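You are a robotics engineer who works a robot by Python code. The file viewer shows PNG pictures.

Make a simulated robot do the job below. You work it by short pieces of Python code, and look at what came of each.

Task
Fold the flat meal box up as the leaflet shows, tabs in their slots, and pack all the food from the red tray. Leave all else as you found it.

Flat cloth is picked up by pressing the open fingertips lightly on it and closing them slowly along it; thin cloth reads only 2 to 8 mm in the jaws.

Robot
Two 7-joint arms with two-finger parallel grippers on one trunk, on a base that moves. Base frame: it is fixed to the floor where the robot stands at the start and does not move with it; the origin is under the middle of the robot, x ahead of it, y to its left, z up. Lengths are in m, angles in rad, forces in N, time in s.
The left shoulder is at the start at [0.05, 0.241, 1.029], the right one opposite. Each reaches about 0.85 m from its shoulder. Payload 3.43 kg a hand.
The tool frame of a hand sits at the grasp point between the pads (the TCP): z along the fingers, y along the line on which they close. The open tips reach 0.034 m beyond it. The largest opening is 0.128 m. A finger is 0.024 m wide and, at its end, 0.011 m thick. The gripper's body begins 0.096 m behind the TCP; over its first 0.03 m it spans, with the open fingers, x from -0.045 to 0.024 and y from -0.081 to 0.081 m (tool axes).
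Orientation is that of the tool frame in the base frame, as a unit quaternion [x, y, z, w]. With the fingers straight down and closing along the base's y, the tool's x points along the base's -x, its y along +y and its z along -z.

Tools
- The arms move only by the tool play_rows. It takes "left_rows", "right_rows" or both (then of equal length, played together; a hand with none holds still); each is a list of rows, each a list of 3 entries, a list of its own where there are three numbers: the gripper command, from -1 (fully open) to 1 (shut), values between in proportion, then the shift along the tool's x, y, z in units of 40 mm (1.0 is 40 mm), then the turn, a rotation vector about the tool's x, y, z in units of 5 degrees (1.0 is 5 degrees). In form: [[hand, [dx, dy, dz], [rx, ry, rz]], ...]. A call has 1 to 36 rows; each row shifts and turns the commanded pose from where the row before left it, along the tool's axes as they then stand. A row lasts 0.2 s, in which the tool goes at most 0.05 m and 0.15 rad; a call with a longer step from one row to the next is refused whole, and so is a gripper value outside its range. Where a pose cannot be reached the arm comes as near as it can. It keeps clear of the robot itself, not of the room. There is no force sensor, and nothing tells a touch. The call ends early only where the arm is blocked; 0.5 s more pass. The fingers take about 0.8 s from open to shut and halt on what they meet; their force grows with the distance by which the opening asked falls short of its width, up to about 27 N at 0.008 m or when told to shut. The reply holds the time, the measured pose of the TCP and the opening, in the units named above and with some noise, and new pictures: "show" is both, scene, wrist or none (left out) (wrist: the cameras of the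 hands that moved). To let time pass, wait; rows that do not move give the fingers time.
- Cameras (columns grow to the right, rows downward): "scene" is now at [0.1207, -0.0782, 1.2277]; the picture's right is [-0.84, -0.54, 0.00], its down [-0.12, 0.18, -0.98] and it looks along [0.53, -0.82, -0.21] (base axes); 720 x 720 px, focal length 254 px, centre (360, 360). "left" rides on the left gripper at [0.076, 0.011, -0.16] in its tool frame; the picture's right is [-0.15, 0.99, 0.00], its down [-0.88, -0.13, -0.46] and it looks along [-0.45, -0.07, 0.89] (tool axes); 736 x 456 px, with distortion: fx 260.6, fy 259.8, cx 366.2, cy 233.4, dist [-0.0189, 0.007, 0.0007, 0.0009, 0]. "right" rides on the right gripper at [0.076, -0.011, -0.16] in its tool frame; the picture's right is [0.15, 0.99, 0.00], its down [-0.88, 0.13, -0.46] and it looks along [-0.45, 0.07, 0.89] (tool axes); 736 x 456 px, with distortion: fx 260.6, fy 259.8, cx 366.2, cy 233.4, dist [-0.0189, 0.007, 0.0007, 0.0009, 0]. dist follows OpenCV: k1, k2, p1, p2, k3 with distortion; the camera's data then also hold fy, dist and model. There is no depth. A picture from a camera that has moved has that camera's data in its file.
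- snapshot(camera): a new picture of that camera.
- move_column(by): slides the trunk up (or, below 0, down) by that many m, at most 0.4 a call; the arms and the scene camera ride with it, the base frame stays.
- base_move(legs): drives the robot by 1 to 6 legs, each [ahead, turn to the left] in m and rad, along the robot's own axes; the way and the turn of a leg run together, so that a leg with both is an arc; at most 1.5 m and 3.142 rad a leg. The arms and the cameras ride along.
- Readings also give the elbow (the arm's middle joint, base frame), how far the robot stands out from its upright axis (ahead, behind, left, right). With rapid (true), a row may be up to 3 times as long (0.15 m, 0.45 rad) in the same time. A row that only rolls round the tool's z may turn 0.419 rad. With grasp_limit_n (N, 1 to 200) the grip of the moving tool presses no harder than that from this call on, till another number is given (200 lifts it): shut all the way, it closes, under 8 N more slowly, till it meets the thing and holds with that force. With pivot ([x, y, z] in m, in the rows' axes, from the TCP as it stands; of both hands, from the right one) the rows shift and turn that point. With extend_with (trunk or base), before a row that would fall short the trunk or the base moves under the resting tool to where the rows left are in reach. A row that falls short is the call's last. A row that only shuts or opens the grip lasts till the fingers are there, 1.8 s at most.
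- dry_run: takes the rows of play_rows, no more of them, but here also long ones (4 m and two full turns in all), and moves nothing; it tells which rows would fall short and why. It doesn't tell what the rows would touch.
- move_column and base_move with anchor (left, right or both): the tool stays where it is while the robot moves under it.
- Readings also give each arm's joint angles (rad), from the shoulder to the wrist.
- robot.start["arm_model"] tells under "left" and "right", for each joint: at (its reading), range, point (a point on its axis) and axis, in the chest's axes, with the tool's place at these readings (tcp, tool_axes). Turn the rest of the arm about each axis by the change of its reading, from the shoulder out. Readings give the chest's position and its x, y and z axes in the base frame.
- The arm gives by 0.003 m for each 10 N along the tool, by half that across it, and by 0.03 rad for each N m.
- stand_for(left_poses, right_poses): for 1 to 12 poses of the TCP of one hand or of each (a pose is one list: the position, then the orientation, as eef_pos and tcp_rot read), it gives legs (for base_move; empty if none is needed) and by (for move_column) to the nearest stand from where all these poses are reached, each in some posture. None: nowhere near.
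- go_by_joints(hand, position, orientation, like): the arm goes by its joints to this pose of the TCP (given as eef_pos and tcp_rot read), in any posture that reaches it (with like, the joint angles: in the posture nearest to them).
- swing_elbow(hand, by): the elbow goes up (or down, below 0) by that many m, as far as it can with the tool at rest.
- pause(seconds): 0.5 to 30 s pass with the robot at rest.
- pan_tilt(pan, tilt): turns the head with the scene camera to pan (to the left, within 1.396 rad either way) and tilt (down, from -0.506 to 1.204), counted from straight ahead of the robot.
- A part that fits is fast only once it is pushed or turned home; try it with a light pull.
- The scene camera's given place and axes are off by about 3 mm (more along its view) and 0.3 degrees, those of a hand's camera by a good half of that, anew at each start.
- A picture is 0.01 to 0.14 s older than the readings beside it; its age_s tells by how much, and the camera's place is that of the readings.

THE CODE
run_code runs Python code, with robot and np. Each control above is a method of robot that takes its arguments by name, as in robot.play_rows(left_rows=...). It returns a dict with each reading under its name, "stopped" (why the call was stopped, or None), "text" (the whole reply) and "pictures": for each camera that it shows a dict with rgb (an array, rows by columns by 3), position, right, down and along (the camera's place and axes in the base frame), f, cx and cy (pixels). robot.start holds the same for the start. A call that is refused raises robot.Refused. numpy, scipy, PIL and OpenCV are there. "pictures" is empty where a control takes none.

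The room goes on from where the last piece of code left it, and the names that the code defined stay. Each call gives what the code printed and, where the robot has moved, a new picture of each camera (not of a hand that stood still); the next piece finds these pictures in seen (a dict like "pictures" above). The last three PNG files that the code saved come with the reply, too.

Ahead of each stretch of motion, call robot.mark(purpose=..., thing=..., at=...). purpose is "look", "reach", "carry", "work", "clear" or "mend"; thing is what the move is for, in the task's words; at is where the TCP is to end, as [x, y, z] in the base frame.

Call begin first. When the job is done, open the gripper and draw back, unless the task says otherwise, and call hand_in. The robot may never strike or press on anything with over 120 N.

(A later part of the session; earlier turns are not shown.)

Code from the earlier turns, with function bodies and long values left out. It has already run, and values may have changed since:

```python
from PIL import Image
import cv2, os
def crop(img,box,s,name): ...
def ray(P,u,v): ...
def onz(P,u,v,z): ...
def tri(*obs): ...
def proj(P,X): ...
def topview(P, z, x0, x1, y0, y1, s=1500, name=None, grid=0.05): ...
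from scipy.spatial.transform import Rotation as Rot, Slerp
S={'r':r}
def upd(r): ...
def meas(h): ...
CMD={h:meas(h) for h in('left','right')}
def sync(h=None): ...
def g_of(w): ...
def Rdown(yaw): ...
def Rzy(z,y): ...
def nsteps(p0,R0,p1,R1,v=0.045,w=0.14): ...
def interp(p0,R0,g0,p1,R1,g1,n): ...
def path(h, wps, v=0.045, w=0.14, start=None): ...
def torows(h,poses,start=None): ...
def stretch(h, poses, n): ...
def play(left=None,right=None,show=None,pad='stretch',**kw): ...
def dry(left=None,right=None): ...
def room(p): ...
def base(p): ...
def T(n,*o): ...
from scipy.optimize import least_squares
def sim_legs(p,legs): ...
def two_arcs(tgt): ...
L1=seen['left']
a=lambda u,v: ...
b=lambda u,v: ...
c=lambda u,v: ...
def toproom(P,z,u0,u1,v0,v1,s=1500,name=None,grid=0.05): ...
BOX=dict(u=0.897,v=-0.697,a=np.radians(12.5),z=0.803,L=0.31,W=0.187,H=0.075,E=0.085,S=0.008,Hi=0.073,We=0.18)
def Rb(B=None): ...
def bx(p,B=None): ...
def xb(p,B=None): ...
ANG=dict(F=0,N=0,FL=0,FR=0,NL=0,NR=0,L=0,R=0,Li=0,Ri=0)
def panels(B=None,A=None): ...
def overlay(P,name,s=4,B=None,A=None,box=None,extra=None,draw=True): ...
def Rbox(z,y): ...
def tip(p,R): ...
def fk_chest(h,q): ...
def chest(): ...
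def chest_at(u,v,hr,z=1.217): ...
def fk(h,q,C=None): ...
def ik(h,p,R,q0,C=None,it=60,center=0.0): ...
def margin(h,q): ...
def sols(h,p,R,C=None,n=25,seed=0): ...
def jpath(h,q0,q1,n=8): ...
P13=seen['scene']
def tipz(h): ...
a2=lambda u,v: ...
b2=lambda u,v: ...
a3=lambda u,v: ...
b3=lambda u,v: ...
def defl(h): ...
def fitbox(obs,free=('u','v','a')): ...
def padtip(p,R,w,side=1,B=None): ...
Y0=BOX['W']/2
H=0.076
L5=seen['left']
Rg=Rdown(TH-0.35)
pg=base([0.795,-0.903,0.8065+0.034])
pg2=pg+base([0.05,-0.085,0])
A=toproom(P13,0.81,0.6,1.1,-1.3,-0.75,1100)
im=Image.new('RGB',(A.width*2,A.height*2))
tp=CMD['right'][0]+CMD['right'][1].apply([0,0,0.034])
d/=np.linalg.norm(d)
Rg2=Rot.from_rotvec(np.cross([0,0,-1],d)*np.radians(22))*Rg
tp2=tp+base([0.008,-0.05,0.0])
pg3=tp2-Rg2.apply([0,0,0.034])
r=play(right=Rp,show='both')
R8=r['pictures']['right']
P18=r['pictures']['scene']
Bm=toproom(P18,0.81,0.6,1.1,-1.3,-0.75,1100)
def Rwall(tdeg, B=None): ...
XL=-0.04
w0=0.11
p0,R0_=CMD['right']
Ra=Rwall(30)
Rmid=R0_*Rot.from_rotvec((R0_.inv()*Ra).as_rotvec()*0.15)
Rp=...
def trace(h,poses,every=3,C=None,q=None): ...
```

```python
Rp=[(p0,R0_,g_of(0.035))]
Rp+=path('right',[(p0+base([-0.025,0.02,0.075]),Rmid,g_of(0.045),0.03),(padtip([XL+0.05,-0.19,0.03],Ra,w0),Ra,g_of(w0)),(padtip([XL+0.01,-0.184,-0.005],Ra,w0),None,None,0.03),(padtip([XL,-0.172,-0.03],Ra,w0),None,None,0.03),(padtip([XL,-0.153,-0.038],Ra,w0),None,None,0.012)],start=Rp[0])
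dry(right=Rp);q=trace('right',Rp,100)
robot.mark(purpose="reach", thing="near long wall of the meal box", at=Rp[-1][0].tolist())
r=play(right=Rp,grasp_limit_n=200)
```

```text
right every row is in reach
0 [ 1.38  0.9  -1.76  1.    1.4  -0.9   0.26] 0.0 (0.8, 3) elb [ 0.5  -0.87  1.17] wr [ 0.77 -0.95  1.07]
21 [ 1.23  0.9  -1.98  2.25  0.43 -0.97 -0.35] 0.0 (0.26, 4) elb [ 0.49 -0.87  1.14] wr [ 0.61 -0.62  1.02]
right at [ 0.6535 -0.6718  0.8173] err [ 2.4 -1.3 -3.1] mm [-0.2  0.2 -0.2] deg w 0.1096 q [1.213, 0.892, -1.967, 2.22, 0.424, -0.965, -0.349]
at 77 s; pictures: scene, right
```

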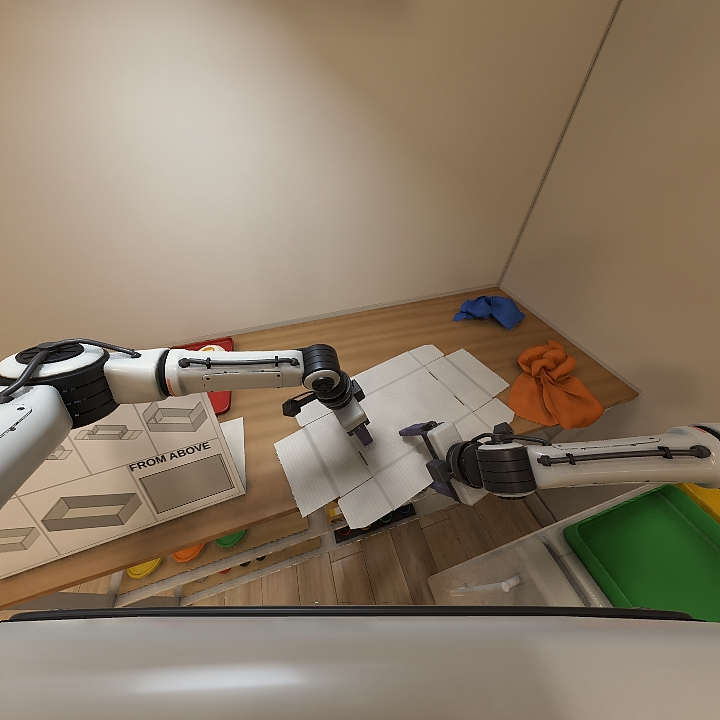

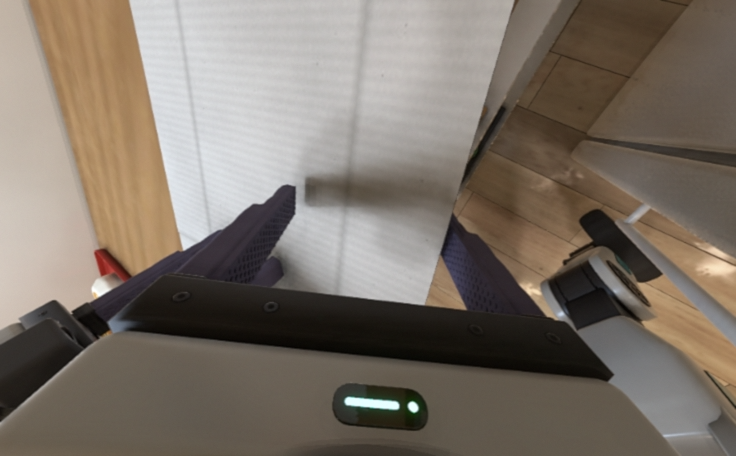

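```python
sync('right')
def wallpose(th,t,s,w,X,B=None):
    R=Rwall(t,B);a=np.radians(th)
    if th<=90:
        E=np.array([X,-Y0-H*np.cos(a)-0.001*np.sin(a),-0.002+H*np.sin(a)]);tt=np.radians(t)
        P=E+s*np.array([0,np.sin(tt),-np.cos(tt)])
    else:
        z=H-0.002-s;P=np.array([X,-Y0-0.001-z/np.tan(a),z])
    return (padtip(P,R,w,B=B),R,g_of(w))
seq=[(4,30,.040,.11),(12,30,.039,.11),(22,30,.037,.11),(34,30,.035,.105),(46,28,.033,.095),(57,22,.032,.085),(68,15,.032,.07),(79,8,.032,.06),(90,1,.032,.05),(98,0,.032,.045),(106,0,.032,.045),(113,0,.032,.045),(113,0,.032,.045)]
Rp=[wallpose(*a,XL) for a in seq]
dry(right=Rp);q=trace('right',Rp,4)
robot.mark(purpose="work", thing="near long wall of the meal box", at=Rp[-1][0].tolist())
r=play(right=Rp,show='wrist');R9=r['pictures']['right']
Image.fromarray(R9['rgb']).save('a.png')
L6=robot.snapshot(camera='left')['pictures']['left'];Image.fromarray(L6['rgb']).save('b.png')
```

```text
right every row is in reach
0 [ 1.24  0.9  -1.96  2.25  0.45 -0.98 -0.36] 0.0 (0.27, 4) elb [ 0.49 -0.86  1.14] wr [ 0.61 -0.61  1.03]
4 [ 1.39  0.89 -1.92  2.3   0.69 -1.05 -0.42] 0.0 (0.22, 4) elb [ 0.5  -0.87  1.18] wr [ 0.63 -0.61  1.09]
8 [ 1.54  0.54 -1.87  1.82  1.45 -1.26 -0.79] 0.0 (0.69, 3) elb [ 0.6  -0.81  1.21] wr [ 0.77 -0.58  1.11]
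12 [ 1.54  0.49 -1.86  1.73  1.49 -1.27 -0.84] 0.0001 (0.7, 3) elb [ 0.61 -0.8   1.2 ] wr [ 0.79 -0.58  1.11]
right at [ 0.717  -0.6646  0.877 ] err [-2.  -0.1 -0.5] mm [-0.   0.2  0.3] deg w 0.0457 q [1.531, 0.497, -1.859, 1.742, 1.485, -1.276, -0.84]
at 79 s; pictures: scene, right, a.png, b.png
```

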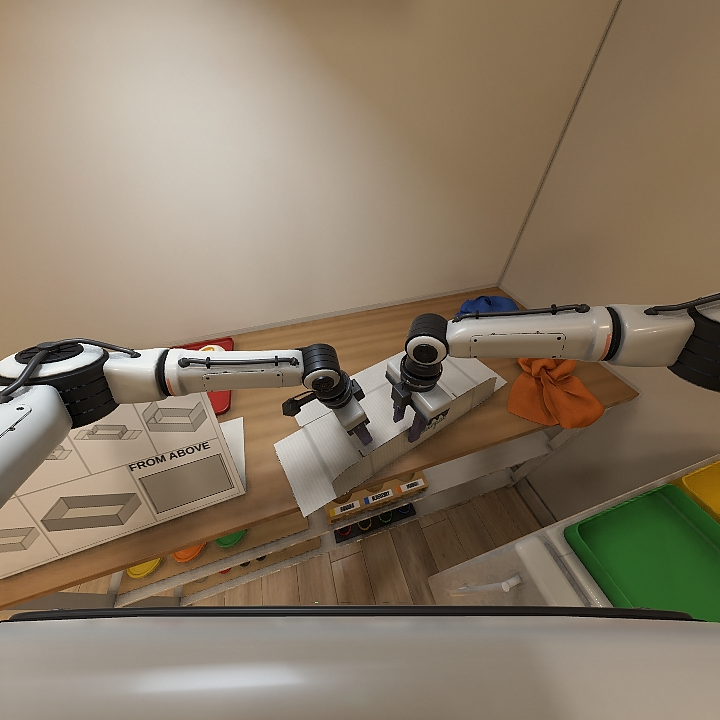

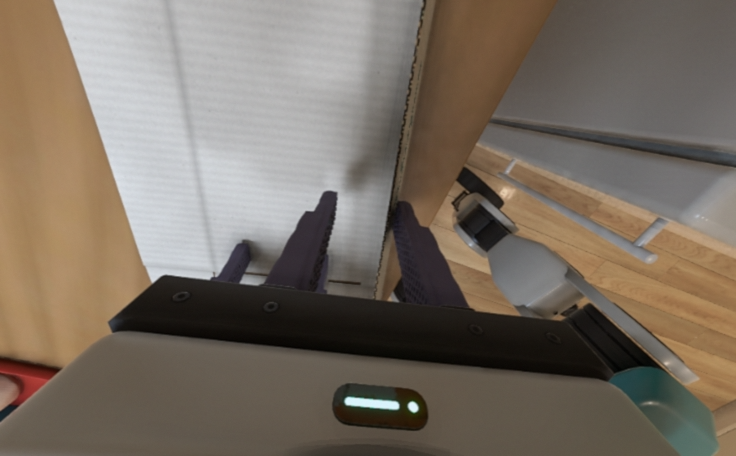

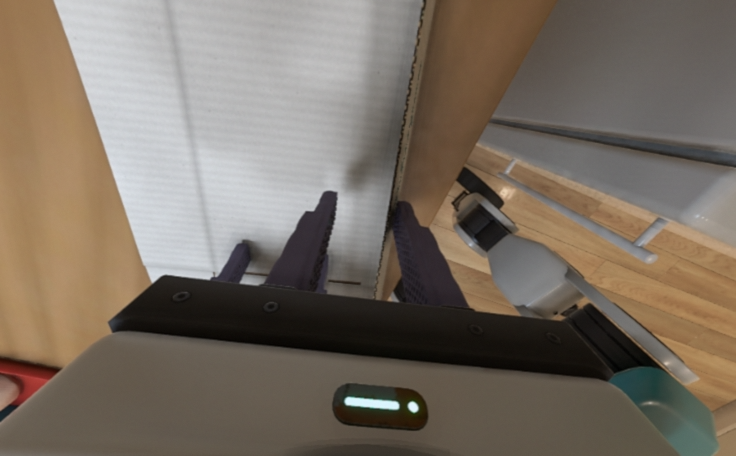

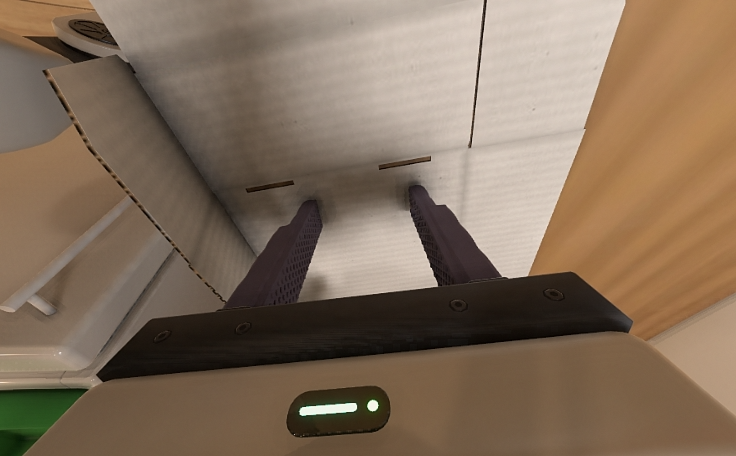

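```python
def fixL(P):
    if 'cx0' not in P: P['cx0'],P['cy0']=P['cx'],P['cy'];P['cx']-=2.4;P['cy']-=3.3
    return P
fixL(L5);fixL(L6)
ANG['N']=113
overlay(L6,'a.png',box=(0,0,620,330))
Rv=Rwall(0)
pp=tip([XL,-Y0-0.001,0.035],Rv)
r=play(right=path('right',[(pp,Rv,g_of(0.055),0.015)]),show='wrist');R10=r['pictures']['right']
L7=fixL(robot.snapshot(camera='left')['pictures']['left'])
ANG['N']=85
overlay(L7,'b.png',box=(0,0,620,330));overlay(R10,'c.png',box=(100,0,520,330))
```

```text
a.png box (0, 0, 620, 330) scale 2.097
right at [ 0.6795 -0.6688  0.8713] err [ 0.6 -0.8  0.8] mm [ 0.2 -0.2 -0.1] deg w 0.0557 q [1.524, 0.59, -1.883, 1.897, 1.417, -1.264, -0.759]
b.png box (0, 0, 620, 330) scale 2.097
c.png box (100, 0, 520, 330) scale 3.03
at 80 s; pictures: scene, right, a.png, b.png, c.png
```

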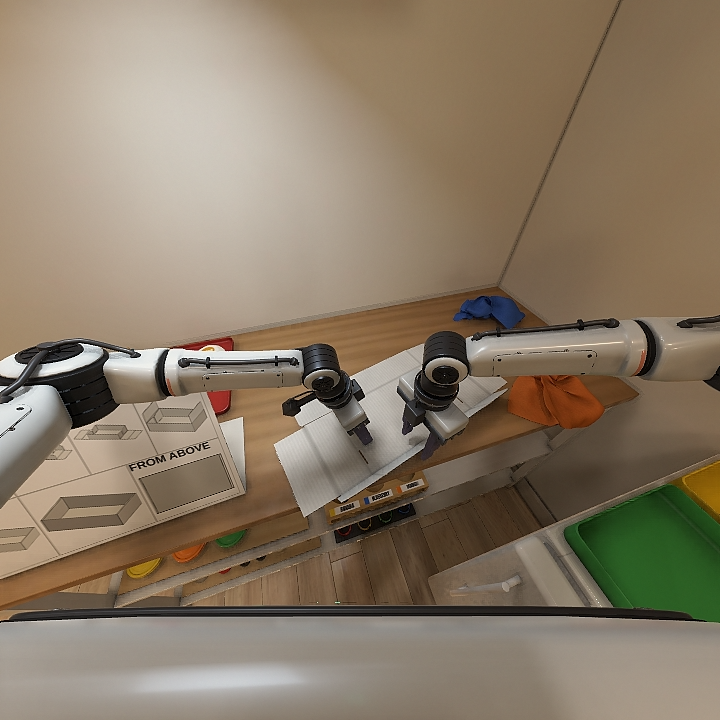

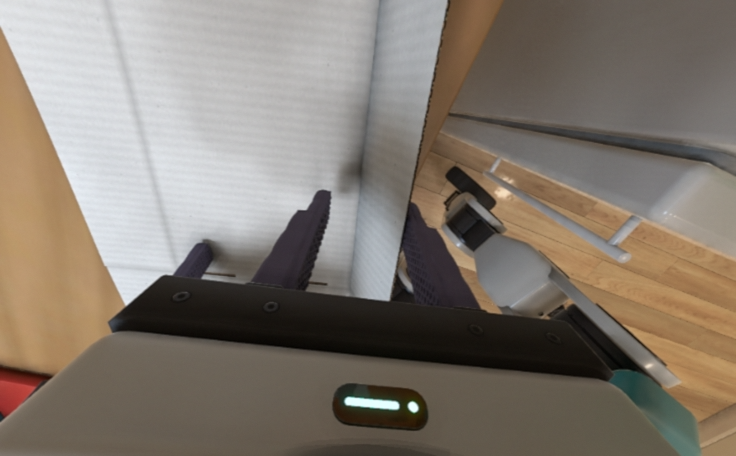

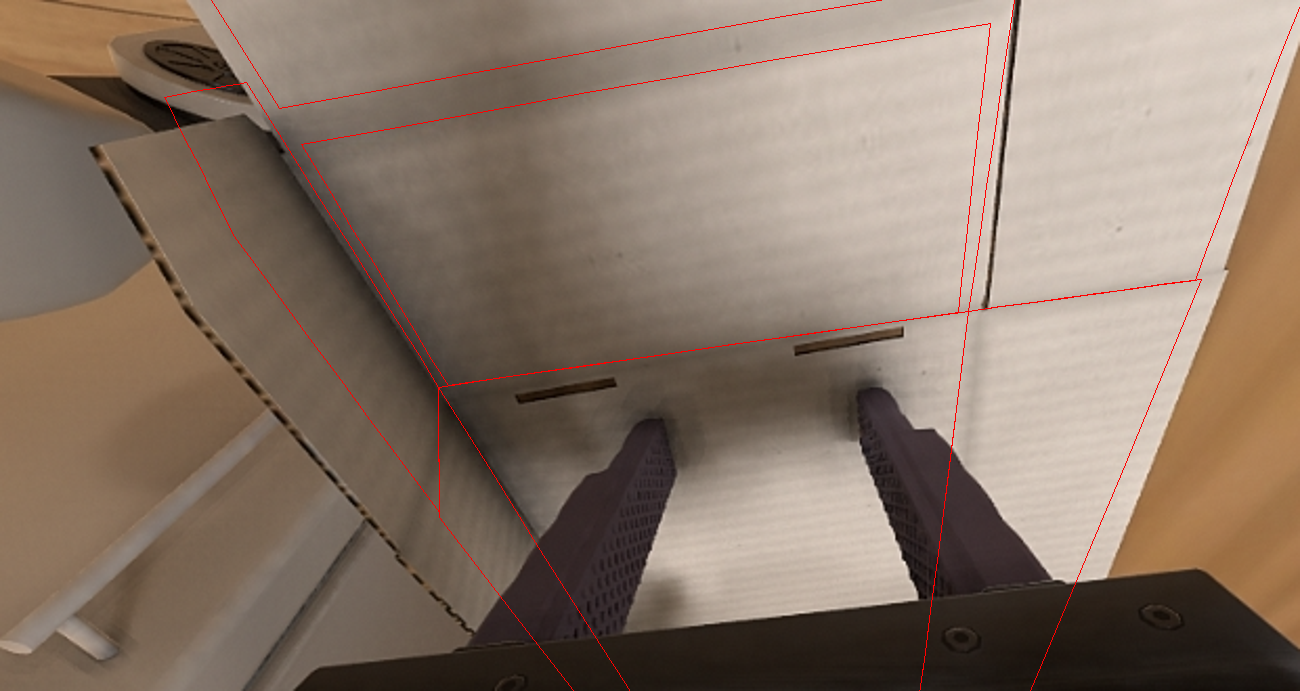

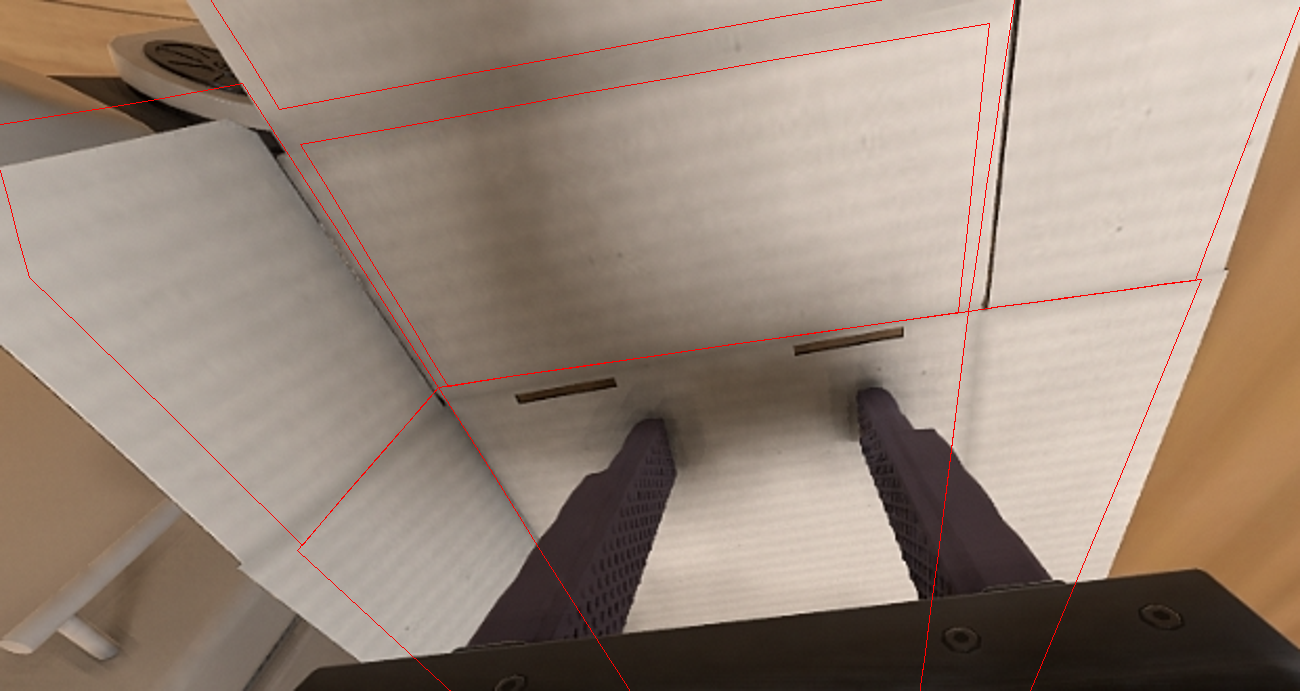

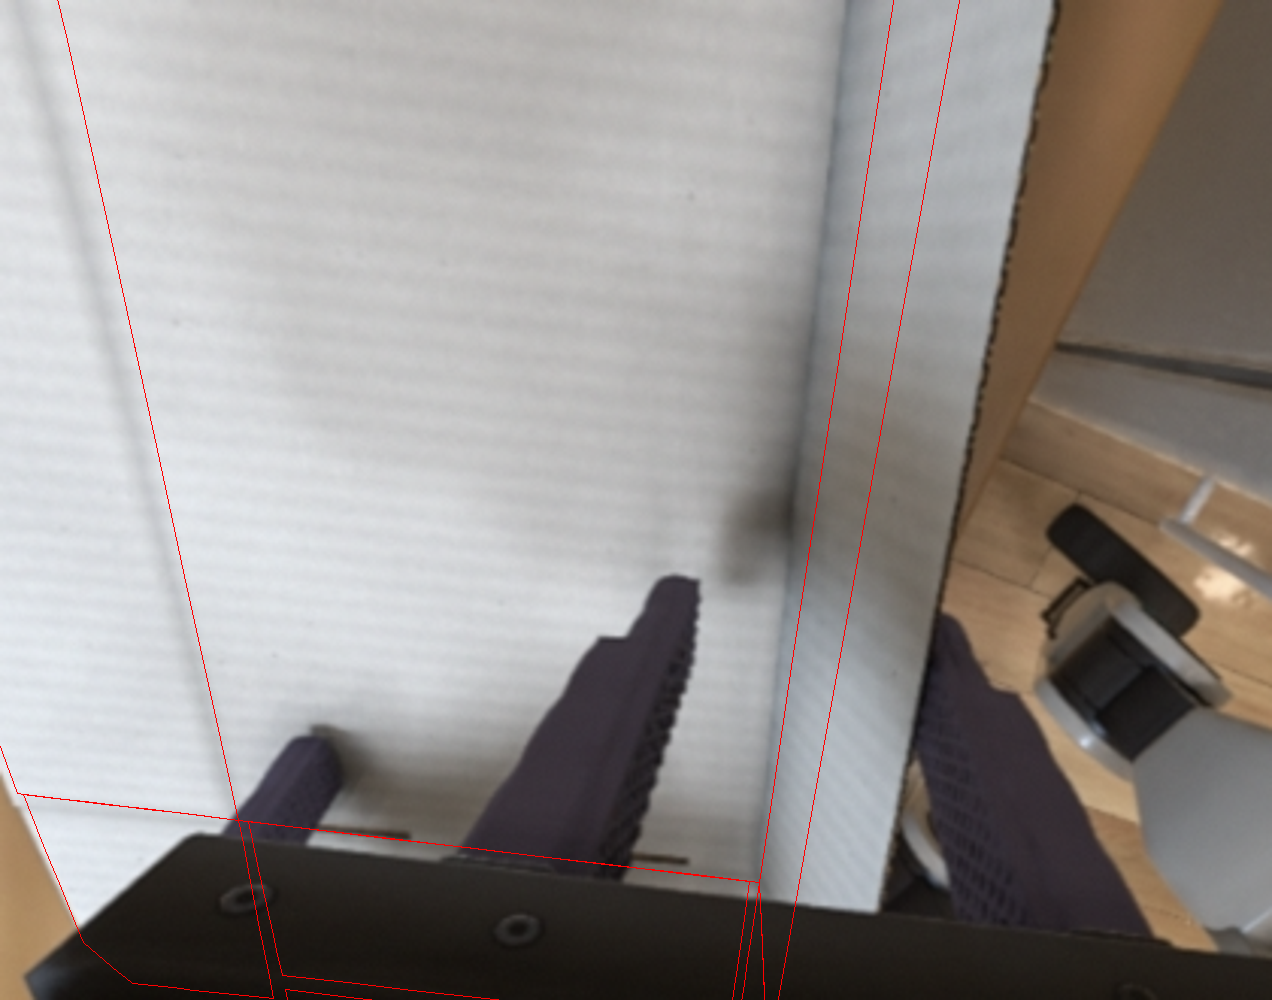

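```python
def fit(obs,free=('u','v','a'),show=True):
    # obs: ((P,u,v), fn(B,A)->point) or ((P,u,v), fn->(p0,p1)) for a point on a line
    def unpack(x):
        B=dict(BOX);A=dict(ANG)
        for k,val in zip(free,x): (B if k in('u','v','a','z') else A)[k]=val
        return B,A
    def f(x):
        B,A=unpack(x);pn=panels(B,A);res=[]
        for (P,u,v),m in obs:
            if isinstance(m,tuple) and isinstance(m[0],str): g=pn[m[0]][list(m[1:])]
            else: g=np.atleast_2d(np.array(m,float))
            g=bx(g,B)
            if len(g)==1: res+=list(proj(P,g)[0]-[u,v])
            else:
                o,d=ray(P,u,v);n=np.cross(g[0]-o,g[1]-o);res.append(P['f']*(n@d)/np.linalg.norm(n))
        return np.array(res)
    s=least_squares(f,[BOX[k] if k in('u','v','a','z') else ANG[k] for k in free],x_scale=[0.001 if k in 'uvz' else 0.01 if k=='a' else 1 for k in free])
    B,A=unpack(s.x);BOX.update(B);ANG.update(A)
    print({k:round(float(x),4) for k,x in zip(free,s.x)},'yaw deg',round(np.degrees(BOX['a']),2),'res',s.fun.round(1))
g=lambda P,s,x0=0,y0=0:(lambda u,v:(P,x0+u/s,y0+v/s))
l7=g(L7,2.097);l6=g(L6,2.097);r10=g(R10,3.03,100,0)
fit([(l7(987,308),[-0.155,0.0925,0]),(l7(1227,269),('F',3)),(l7(444,403),[-0.155,-0.0935,0]),(l7(240,567),('N',3)),(r10(17,0),('floor',2,3)),(r10(200,680),('floor',2,3)),(r10(845,0),('floor',0,1)),(r10(760,860),('floor',0,1)),(r10(1054,0),('N',2,3)),(r10(882,900),('N',2,3))],('u','v','a','N'))
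n=ANG['N'];fit([(l6(400,560),('N',3))],('N',));ANG['N']=n
p,R=meas('right');print('outer pad',xb(p+R.apply([0,0.0278,0])),xb(p+R.apply([0.012,0.0278,0])),'wall top',panels()['N'][2])
```

```text
{'u': 0.8603, 'v': -0.606, 'a': 0.2392, 'N': 63.1396} yaw deg 13.7 res [-5.9 -1.1 -5.6 -1.5  4.5 -2.5  4.  -5.7 -1.3 -1.5  1.   2.   1.2 -0.1]
{'N': 100.8373} yaw deg 13.7 res [-1.5 -5.2]
outer pad [-0.0458 -0.1286  0.0697] [-0.0338 -0.129   0.0697] wall top [ 0.1545     -0.12783821  0.06780035]
at 80 s; pictures: none, as the robot has not moved
```

```python
from scipy.optimize import minimize
from matplotlib.path import Path as MP
```

```text
Traceback (most recent call last):
  File "code52", line 2, in <module>
    from matplotlib.path import Path as MP
ModuleNotFoundError: No module named 'matplotlib'
at 80 s; pictures: none, as the robot has not moved
```

```python
from scipy.optimize import minimize
def dense(poly,step=0.01):
    poly=np.array(poly,float);o=[]
    for a,b in zip(poly,np.roll(poly,-1,0)): o.append(np.linspace(a,b,max(2,int(np.linalg.norm(b-a)/step))))
    return np.vstack(o)
def rframe(pts,u=0.408,v=-0.336,h=-0.322):
    c,s=np.cos(h),np.sin(h);return np.array(pts)@np.array([[c,s],[-s,c]])+[u,v]
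OBS={'leaf':[(0.785,-0.217),(0.975,-0.217),(0.975,0.2),(0.785,0.2)],'tray':[(1.0,-0.19),(1.31,-0.19),(1.31,0.2),(1.0,0.2)],
'rag':[(0.77,-0.883),(0.87,-1.0),(0.93,-1.1),(0.7,-1.1),(0.69,-0.95)],'blue':[(1.15,-0.955),(1.25,-1.1),(1.04,-1.1)],
'fridge':[(0.54,-0.68),(0.54,-1.2),(0.1,-1.2),(0.1,-0.68),(0.47,-0.68),(0.48,-0.61),(0.51,-0.61),(0.51,-0.68)],'robot':rframe([(0.17,0.2),(0.17,-0.2),(-0.2,-0.2),(-0.2,0.2)]),'wall':[(1.32,0),(1.31,-1.2),(1.5,-1.2),(1.5,0)]}
def sdist(poly,pts):
    c=np.array(poly,np.float32)*1000;return min(-cv2.pointPolygonTest(c,(float(x*1000),float(y*1000)),True) for x,y in pts)/1000
outl=[(-0.317,-0.09),(-0.245,-0.096),(0.245,-0.096),(0.317,-0.09),(0.317,0.09),(0.245,0.095),(0.245,0.15),(0.222,0.17),(-0.222,0.17),(-0.245,0.15),(-0.245,0.095),(-0.317,0.09)]
OD=dense(outl,0.025)
def foot(u,v,a,P=OD):
    X=np.array([np.sin(a),-np.cos(a)]);Y=np.array([np.cos(a),np.sin(a)]);return np.array([u,v])+P[:,:1]*X+P[:,1:]*Y
def clear(u,v,a):
    F=foot(u,v,a);return {k:round(sdist(o,F),3) for k,o in OBS.items()}
sh=np.array([0.379,-0.581]);G=np.array([[-0.045,-0.0945]])
for ad in range(14,-170,-15):
    a=np.radians(ad);best=None
    for u in np.arange(0.83,0.99,0.015):
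        for v in np.arange(-0.62,-0.5,0.015):
            rch=np.linalg.norm(foot(u,v,a,G)[0]-sh)
            if rch>0.578: continue
            c=clear(u,v,a);m=min(c.values())
            if best is None or m>best[0]: best=(m,round(u,3),round(v,3),round(rch,3),min(c,key=c.get))
    print(ad,best)
```

```text
14 (0.071, np.float64(0.935), np.float64(-0.62), np.float64(0.454), 'blue')
-1 (0.063, np.float64(0.98), np.float64(-0.605), np.float64(0.508), 'rag')
-16 (0.036, np.float64(0.98), np.float64(-0.59), np.float64(0.526), 'rag')
-31 (0.056, np.float64(0.98), np.float64(-0.575), np.float64(0.551), 'rag')
-46 (0.061, np.float64(0.905), np.float64(-0.545), np.float64(0.511), 'rag')
-61 (0.077, np.float64(0.905), np.float64(-0.515), np.float64(0.547), 'fridge')
-76 (0.066, np.float64(0.92), np.float64(-0.59), np.float64(0.57), 'wall')
-91 (0.046, np.float64(0.905), np.float64(-0.62), np.float64(0.575), 'fridge')
-106 (0.036, np.float64(0.875), np.float64(-0.605), np.float64(0.568), 'fridge')
-121 (0.02, np.float64(0.86), np.float64(-0.62), np.float64(0.569), 'robot')
-136 (0.012, np.float64(0.845), np.float64(-0.62), np.float64(0.565), 'robot')
-151 (0.031, np.float64(0.845), np.float64(-0.59), np.float64(0.57), 'robot')
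-166 (0.029, np.float64(0.845), np.float64(-0.575), np.float64(0.569), 'leaf')
at 80 s; pictures: none, as the robot has not moved
```

```python
from scipy.interpolate import PchipInterpolator
key=np.array([(13.7,BOX['u'],BOX['v']),(9,0.895,-0.597),(-1,0.935,-0.592),(-16,0.96,-0.588),(-31,0.955,-0.577),(-46,0.935,-0.562),(-76,0.92,-0.56),(-106,0.912,-0.575),(-136,0.89,-0.582),(-151,0.87,-0.585),(-168,0.84,-0.585)])
pi_=PchipInterpolator(-key[:,0],key[:,1:])
t=np.radians(14)
Rloc=Rzy([-np.sin(t),0,-np.cos(t)],[0,-1,0]);ploc=np.array([-0.045,-0.0945,0.03])-Rloc.apply([0,0,0.034])
Rp0=path('right',[(bx(ploc),Rb()*Rloc,0.6)],w=0.09)
Rp0+=[(Rp0[-1][0],Rp0[-1][1],1.0)]
rot=[]
for ad in [12,9,5,0]+list(np.linspace(-7,-158,21))+[-164,-168]:
    u,v=pi_(-ad);B=dict(BOX,u=u,v=v,a=np.radians(ad));c=clear(u,v,B['a'])
    rot.append((bx(ploc+[0,0,0.001],B),Rb(B)*Rloc,1.0));print(round(ad),min(c,key=c.get),min(c.values()),end=' | ')
print();dry(right=Rp0+rot);q=trace('right',Rp0+rot,4)
pl,Rl_=CMD['left']
Lp=path('left',[(pl+base([-0.01,0.01,0.07]),None,None,0.04),(base([0.70,-0.29,1.03]),None,None)])
dry(left=Lp);trace('left',Lp)
```

```text
12 rag 0.031 | 9 rag 0.038 | 5 rag 0.04 | 0 rag 0.038 | -7 rag 0.032 | -15 rag 0.024 | -22 rag 0.031 | -30 rag 0.041 | -37 rag 0.041 | -45 rag 0.033 | -52 rag 0.067 | -60 wall 0.07 | -67 wall 0.065 | -75 wall 0.065 | -82 robot 0.061 | -90 robot 0.056 | -98 robot 0.057 | -105 robot 0.062 | -113 robot 0.058 | -120 robot 0.048 | -128 robot 0.043 | -135 robot 0.042 | -143 robot 0.046 | -150 leaf 0.048 | -158 rag 0.032 | -164 rag 0.021 | -168 rag 0.016 | 
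right right hand would fall short: row 14, 15, 16, 17, 18, 19, 20, 21, 22, 23, 24, 25, 26 (row 14: the arm would meet the other arm; short by 0.014 m and 0.14 rad; another posture of the arm reaches the last pose; with extend_with the robot looks for a place from which the rows are in reach)
0 [ 1.5   0.63 -1.86  1.86  1.48 -1.22 -0.87] 0.0 (0.65, 4) elb [ 0.57 -0.83  1.2 ] wr [ 0.76 -0.61  1.1 ]
4 [ 1.45  0.65 -1.8   1.71  1.65 -1.16 -1.08] 0.0 (0.76, 3) elb [ 0.57 -0.83  1.18] wr [ 0.79 -0.64  1.09]
8 [ 1.44  0.4  -1.77  1.41  1.67 -1.13 -0.8 ] 0.0 (0.79, 3) elb [ 0.62 -0.77  1.18] wr [ 0.85 -0.6   1.09]
12 [ 1.46  0.22 -1.81  1.36  1.54 -1.05 -0.1 ] 0.0 (0.63, 2) elb [ 0.65 -0.73  1.18] wr [ 0.86 -0.53  1.09]
16 [ 1.47  0.08 -1.84  1.27  1.43 -1.06  0.53] 0.0 (0.48, 2) elb [ 0.67 -0.69  1.18] wr [ 0.87 -0.48  1.09]
20 [ 1.45 -0.04 -1.84  1.01  1.41 -1.13  0.94] 0.0 (0.36, 2) elb [ 0.68 -0.65  1.18] wr [ 0.91 -0.47  1.09]
24 [ 1.44 -0.11 -1.84  0.76  1.42 -1.22  1.29] 0.0 (0.29, 2) elb [ 0.68 -0.63  1.17] wr [ 0.94 -0.49  1.09]
28 [ 1.45 -0.02 -1.85  0.82  1.43 -1.33  1.77] 0.0 (0.38, 2) elb [ 0.68 -0.66  1.18] wr [ 0.94 -0.53  1.09]
30 [ 1.46  0.05 -1.86  0.92  1.43 -1.36  1.97] 0.0002 (0.45, 2) elb [ 0.67 -0.68  1.18] wr [ 0.93 -0.55  1.09]
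left left hand would fall short: row 7, 8 (row 7: joint 4 at its end (1 is at the shoulder); short by 0.006 m and 0.0 rad; the last pose is in reach with the trunk moved by -0.1 m; with extend_with the robot looks for a place from which the rows are in reach)
0 [ 1.35  0.41 -1.69  1.74  1.25 -1.15  0.33] 0.0 (0.78, 4) elb [ 0.83 -0.12  1.15] wr [ 0.82 -0.41  1.1 ]
3 [ 1.48  0.63 -1.63  2.13  1.33 -1.28  0.48] 0.0 (0.39, 4) elb [ 0.83 -0.05  1.19] wr [ 0.77 -0.35  1.17]
6 [ 1.61  0.9  -1.52  2.51  1.5  -1.38  0.59] 0.0067 (0.0, 4) elb [0.8  0.03 1.23] wr [ 0.71 -0.26  1.24]
7 [ 1.66  1.02 -1.44  2.51  1.63 -1.41  0.58] 0.055 (0.0, 4) elb [0.78 0.06 1.24] wr [ 0.72 -0.24  1.26]
at 80 s; pictures: scene
```

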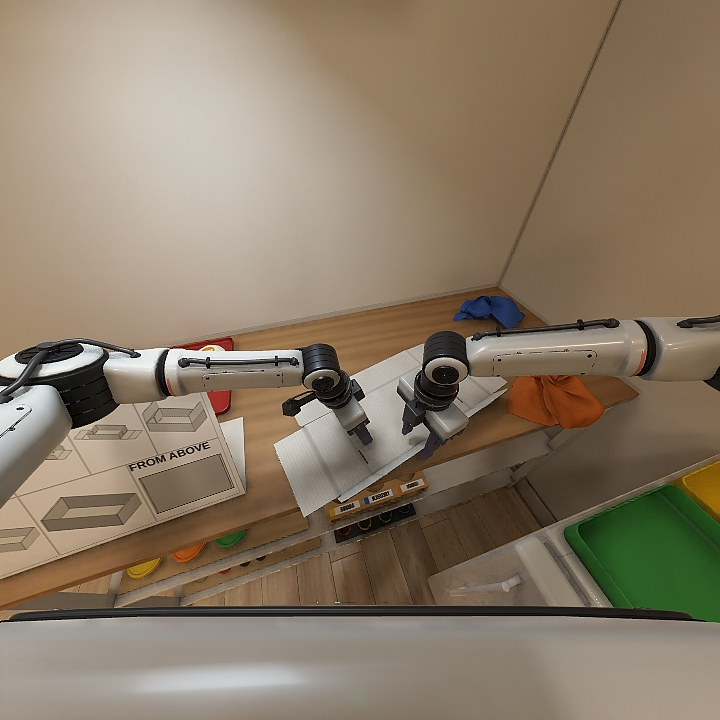

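```python
Lp=path('left',[(pl+base([-0.005,0.01,0.075]),None,None,0.04),(base([0.745,-0.32,0.95]),None,None)])
dry(left=Lp);trace('left',Lp)
robot.mark(purpose="reach", thing="raised long wall of the meal box", at=bx(ploc).tolist())
r=play(right=Rp0,show='wrist');R11=r['pictures']['right']
robot.mark(purpose="clear", thing="floor of the meal box", at=Lp[-1][0].tolist())
r=play(left=Lp)
key[-1]=(-168,0.838,-0.577);key[-2]=(-151,0.868,-0.58);pi_=PchipInterpolator(-key[:,0],key[:,1:])
rot=[]
for ad in [12,9,5,0]+list(np.linspace(-7,-158,21))+[-164,-168]:
    u,v=pi_(-ad);B=dict(BOX,u=u,v=v,a=np.radians(ad))
    rot.append((bx(ploc+[0,0,0.001],B),Rb(B)*Rloc,1.0))
dry(right=rot)
Image.fromarray(R11['rgb']).save('a.png')
```

```text
left every row is in reach
0 [ 1.36  0.41 -1.69  1.73  1.26 -1.15  0.33] 0.0 (0.78, 4) elb [ 0.84 -0.12  1.15] wr [ 0.83 -0.41  1.1 ]
3 [ 1.45  0.68 -1.66  2.14  1.29 -1.25  0.46] 0.0 (0.37, 4) elb [ 0.83 -0.04  1.19] wr [ 0.78 -0.33  1.16]
5 [ 1.48  0.93 -1.65  2.45  1.29 -1.28  0.51] 0.0 (0.06, 4) elb [0.8  0.03 1.2 ] wr [ 0.73 -0.26  1.18]
right at [ 0.6866 -0.677   0.865 ] err [-0.1 -1.   0.5] mm [ 0.3 -0.1  0.1] deg w 0.0013 q [1.436, 0.7, -1.799, 1.766, 1.632, -1.162, -1.11]
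left at [ 0.7019 -0.4     0.9511] err [-1.5  3.4  1.1] mm [-0.3  0.   0.2] deg w 0.07 q [1.45, 0.944, -1.628, 2.459, 1.279, -1.293, 0.499]
right every row is in reach
at 84 s; pictures: scene, right, left, a.png
```

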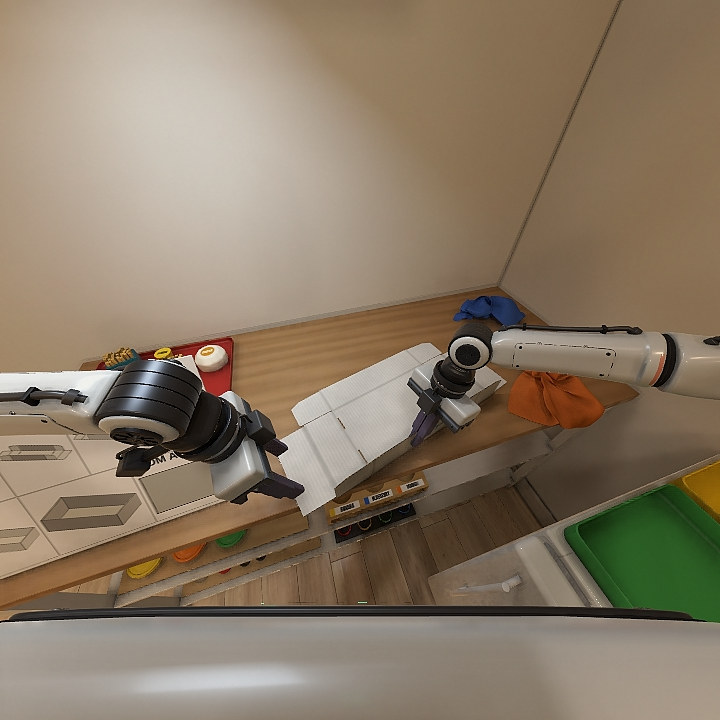

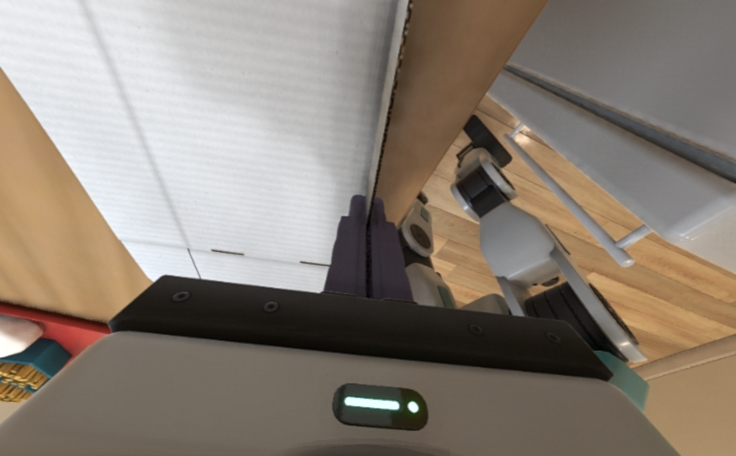

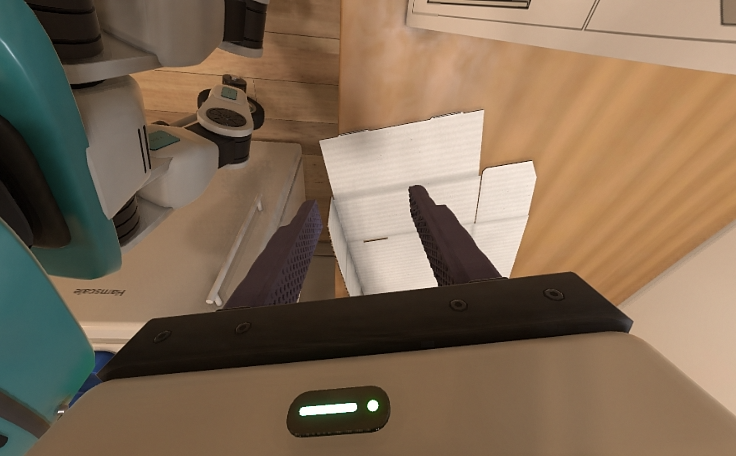

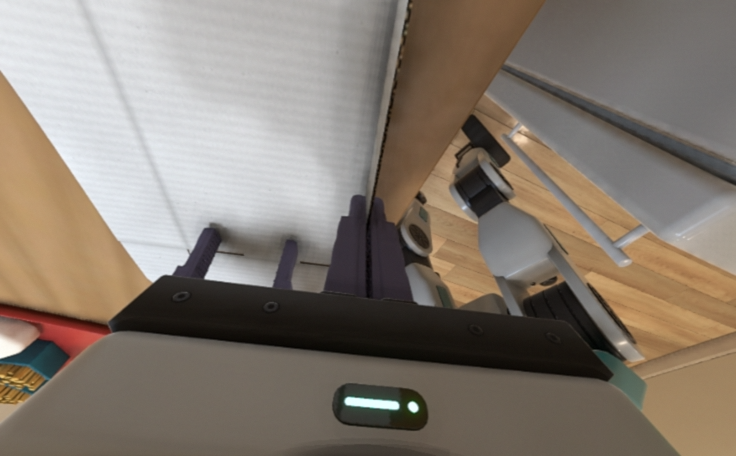

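```python
robot.mark(purpose="work", thing="flat meal box, turned round by its raised wall", at=rot[-1][0].tolist())
r=play(right=rot[:15],show='scene')
u,v=pi_(82.5);BOX.update(u=float(u),v=float(v),a=np.radians(-82.5));ANG['N']=90
overlay(r['pictures']['scene'],'a.png',box=(200,290,660,620))
```

```text
right at [ 0.8834 -0.5678  0.8665] err [0.5 0.2 1. ] mm [-0.1 -0.1  0.1] deg w 0.0013 q [1.464, 0.017, -1.827, 1.159, 1.396, -1.108, 0.764]
a.png box (200, 290, 660, 620) scale 2.826
at 88 s; pictures: scene, right, a.png
```

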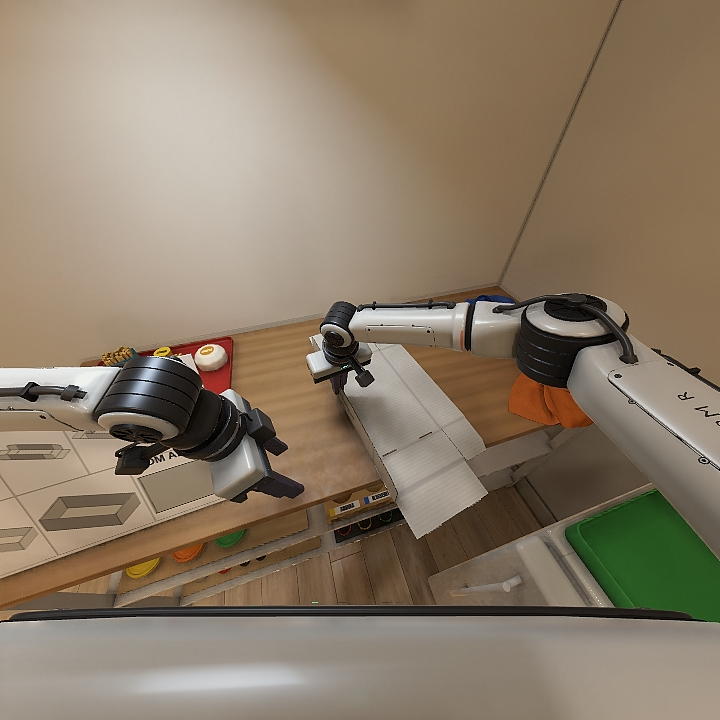

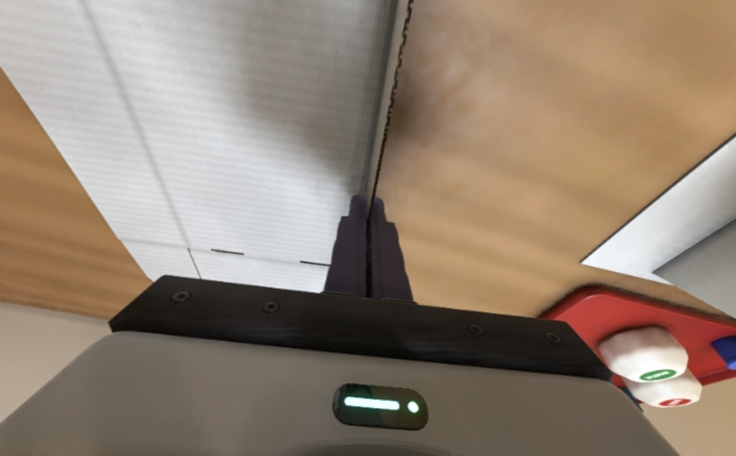

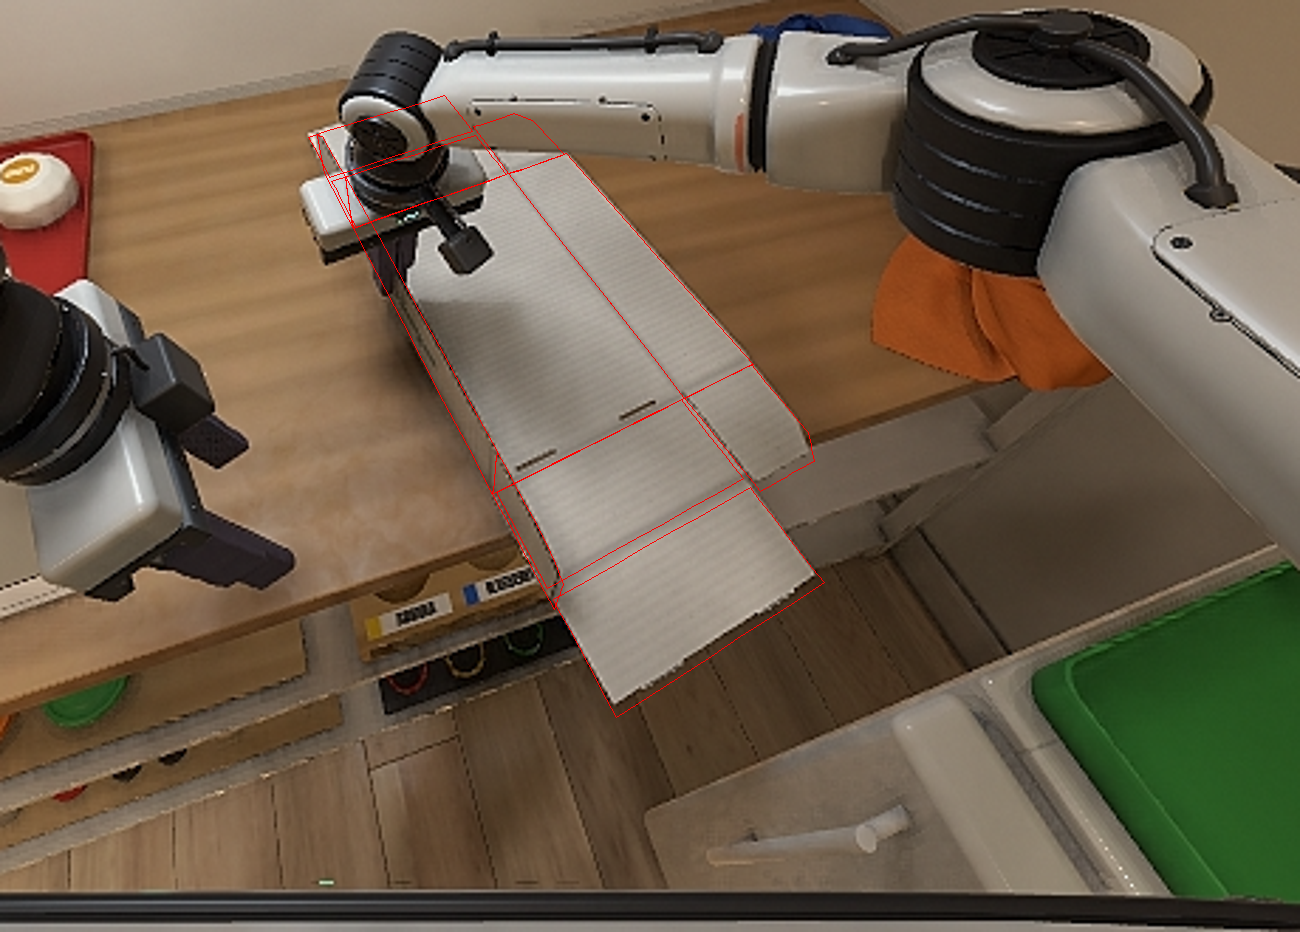

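```python
r=play(right=rot[15:],show='scene');P19=r['pictures']['scene']
BOX.update(u=0.838,v=-0.577,a=np.radians(12));ANG['N']=0;ANG['F']=90
overlay(P19,'a.png',box=(200,290,660,620))
# the pinch in the new box frame
Rz=Rot.from_euler('z',np.pi);ploc2=Rz.apply(ploc)+[0,0,0.001];Rloc2=Rz*Rloc
hinge=np.array([0,0.0935,0.0])
def overf(deg):
    Q=Rot.from_euler('x',np.radians(deg));return (bx(hinge+Q.apply(ploc2-hinge)),Rb()*Q*Rloc2,1.0)
print(overf(0)[0],CMD['right'][0])
of=[overf(d) for d in(6,14,22,30,38,46,52,55,55)]
dry(right=of);trace('right',of)
```

```text
right at [ 0.8654 -0.6967  0.8669] err [1.6 0.3 1.4] mm [-0.1 -0.2 -0. ] deg w 0.0013 q [1.471, 0.04, -1.857, 0.934, 1.428, -1.372, 1.99]
a.png box (200, 290, 660, 620) scale 2.826
[ 0.86380271 -0.69704603  0.86549005] [ 0.86380271 -0.69704603  0.86549005]
right every row is in reach
0 [ 1.49  0.15 -1.88  1.15  1.35 -1.28  2.14] 0.0001 (0.55, 2) elb [ 0.66 -0.71  1.19] wr [ 0.9  -0.54  1.09]
3 [ 1.44  0.45 -1.92  1.69  0.77 -1.07  2.68] 0.0001 (0.32, 7) elb [ 0.61 -0.79  1.17] wr [ 0.78 -0.57  1.06]
6 [ 0.95  0.65 -1.61  1.86 -0.   -1.03  2.85] 0.0 (0.15, 7) elb [ 0.52 -0.81  1.07] wr [ 0.7  -0.59  0.98]
8 [ 0.86  0.66 -1.55  1.86 -0.11 -1.    2.87] 0.0 (0.14, 7) elb [ 0.51 -0.81  1.05] wr [ 0.69 -0.59  0.97]
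at 91 s; pictures: scene, right, a.png
```

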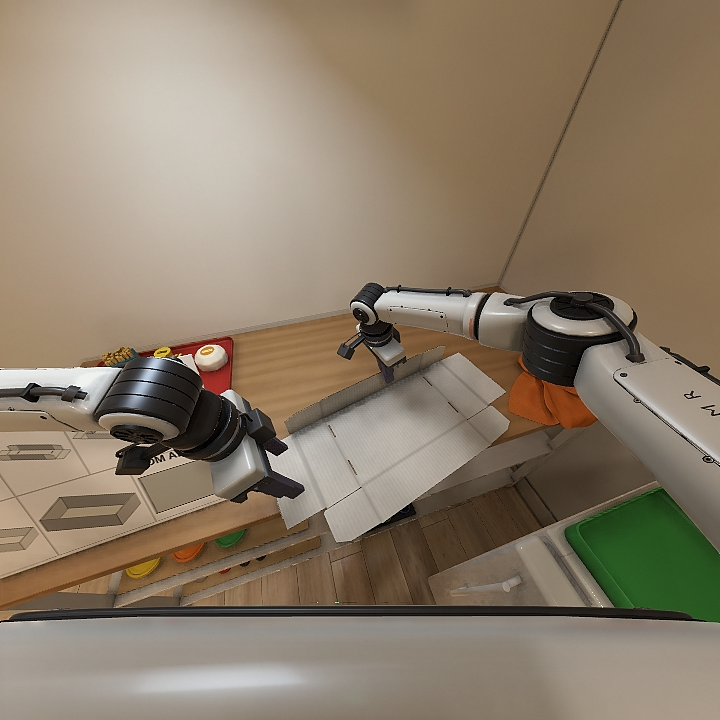

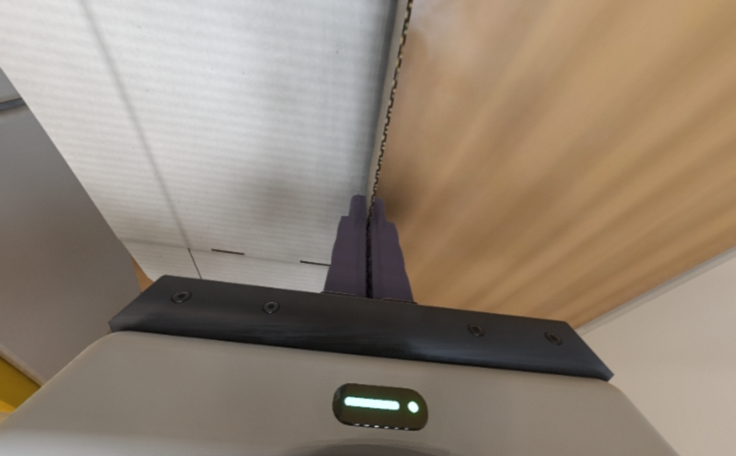

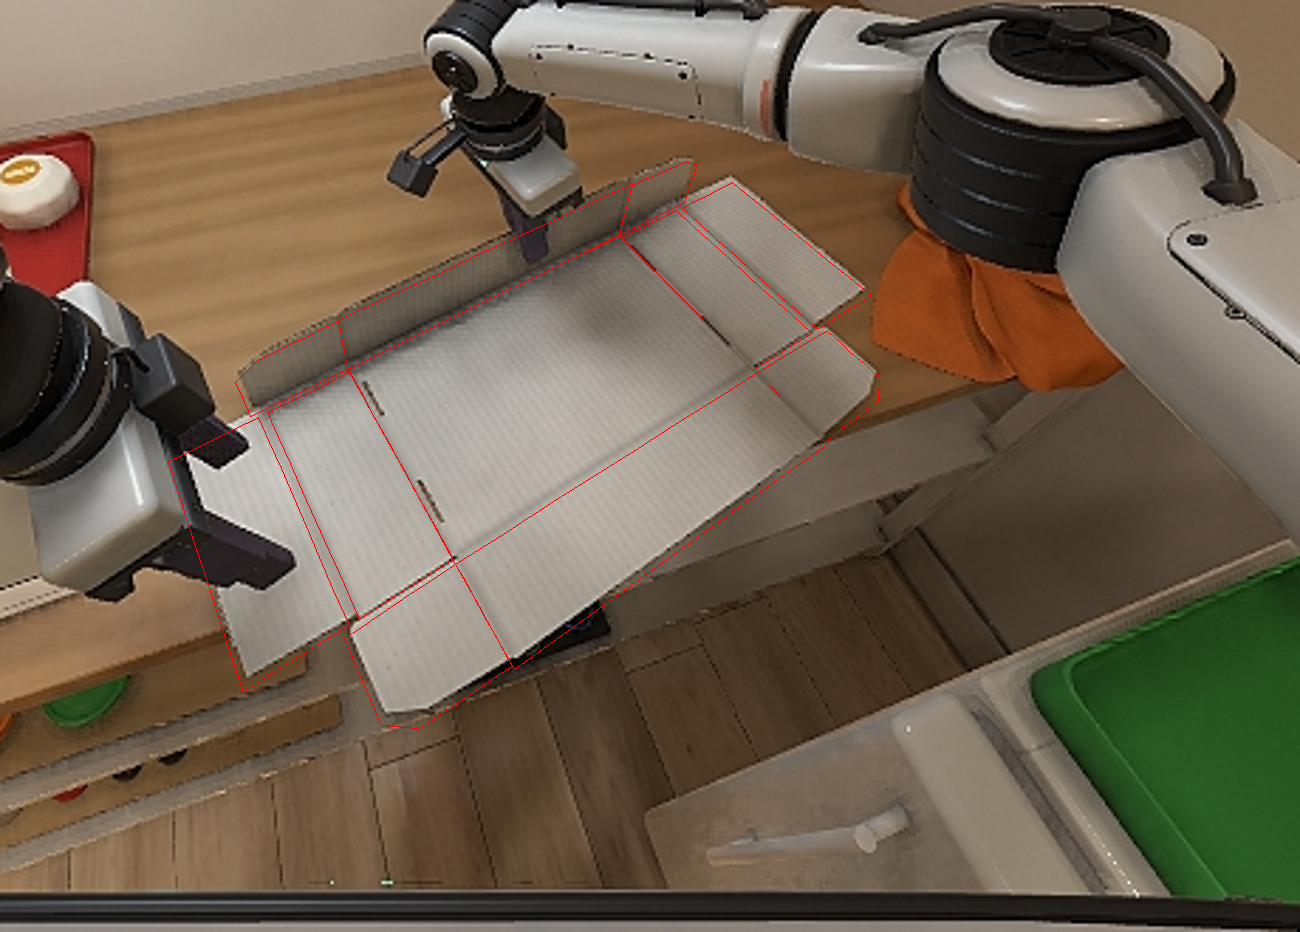

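```python
robot.mark(purpose="work", thing="first long wall of the meal box", at=of[-1][0].tolist())
r=play(right=of+[of[-1]],show='both');R12=r['pictures']['right'];P20=r['pictures']['scene']
ANG['F']=145;overlay(P20,'a.png',box=(200,290,660,620));Image.fromarray(R12['rgb']).save('b.png')
```

```text
right at [ 0.8111 -0.7012  0.8399] err [-0.1  0.8  0.9] mm [-0.1  0.2 -0.1] deg w 0.0012 q [1.012, 0.649, -1.735, 1.852, -0.086, -1.016, 3.004]
a.png box (200, 290, 660, 620) scale 2.826
at 93 s; pictures: scene, right, a.png, b.png
```

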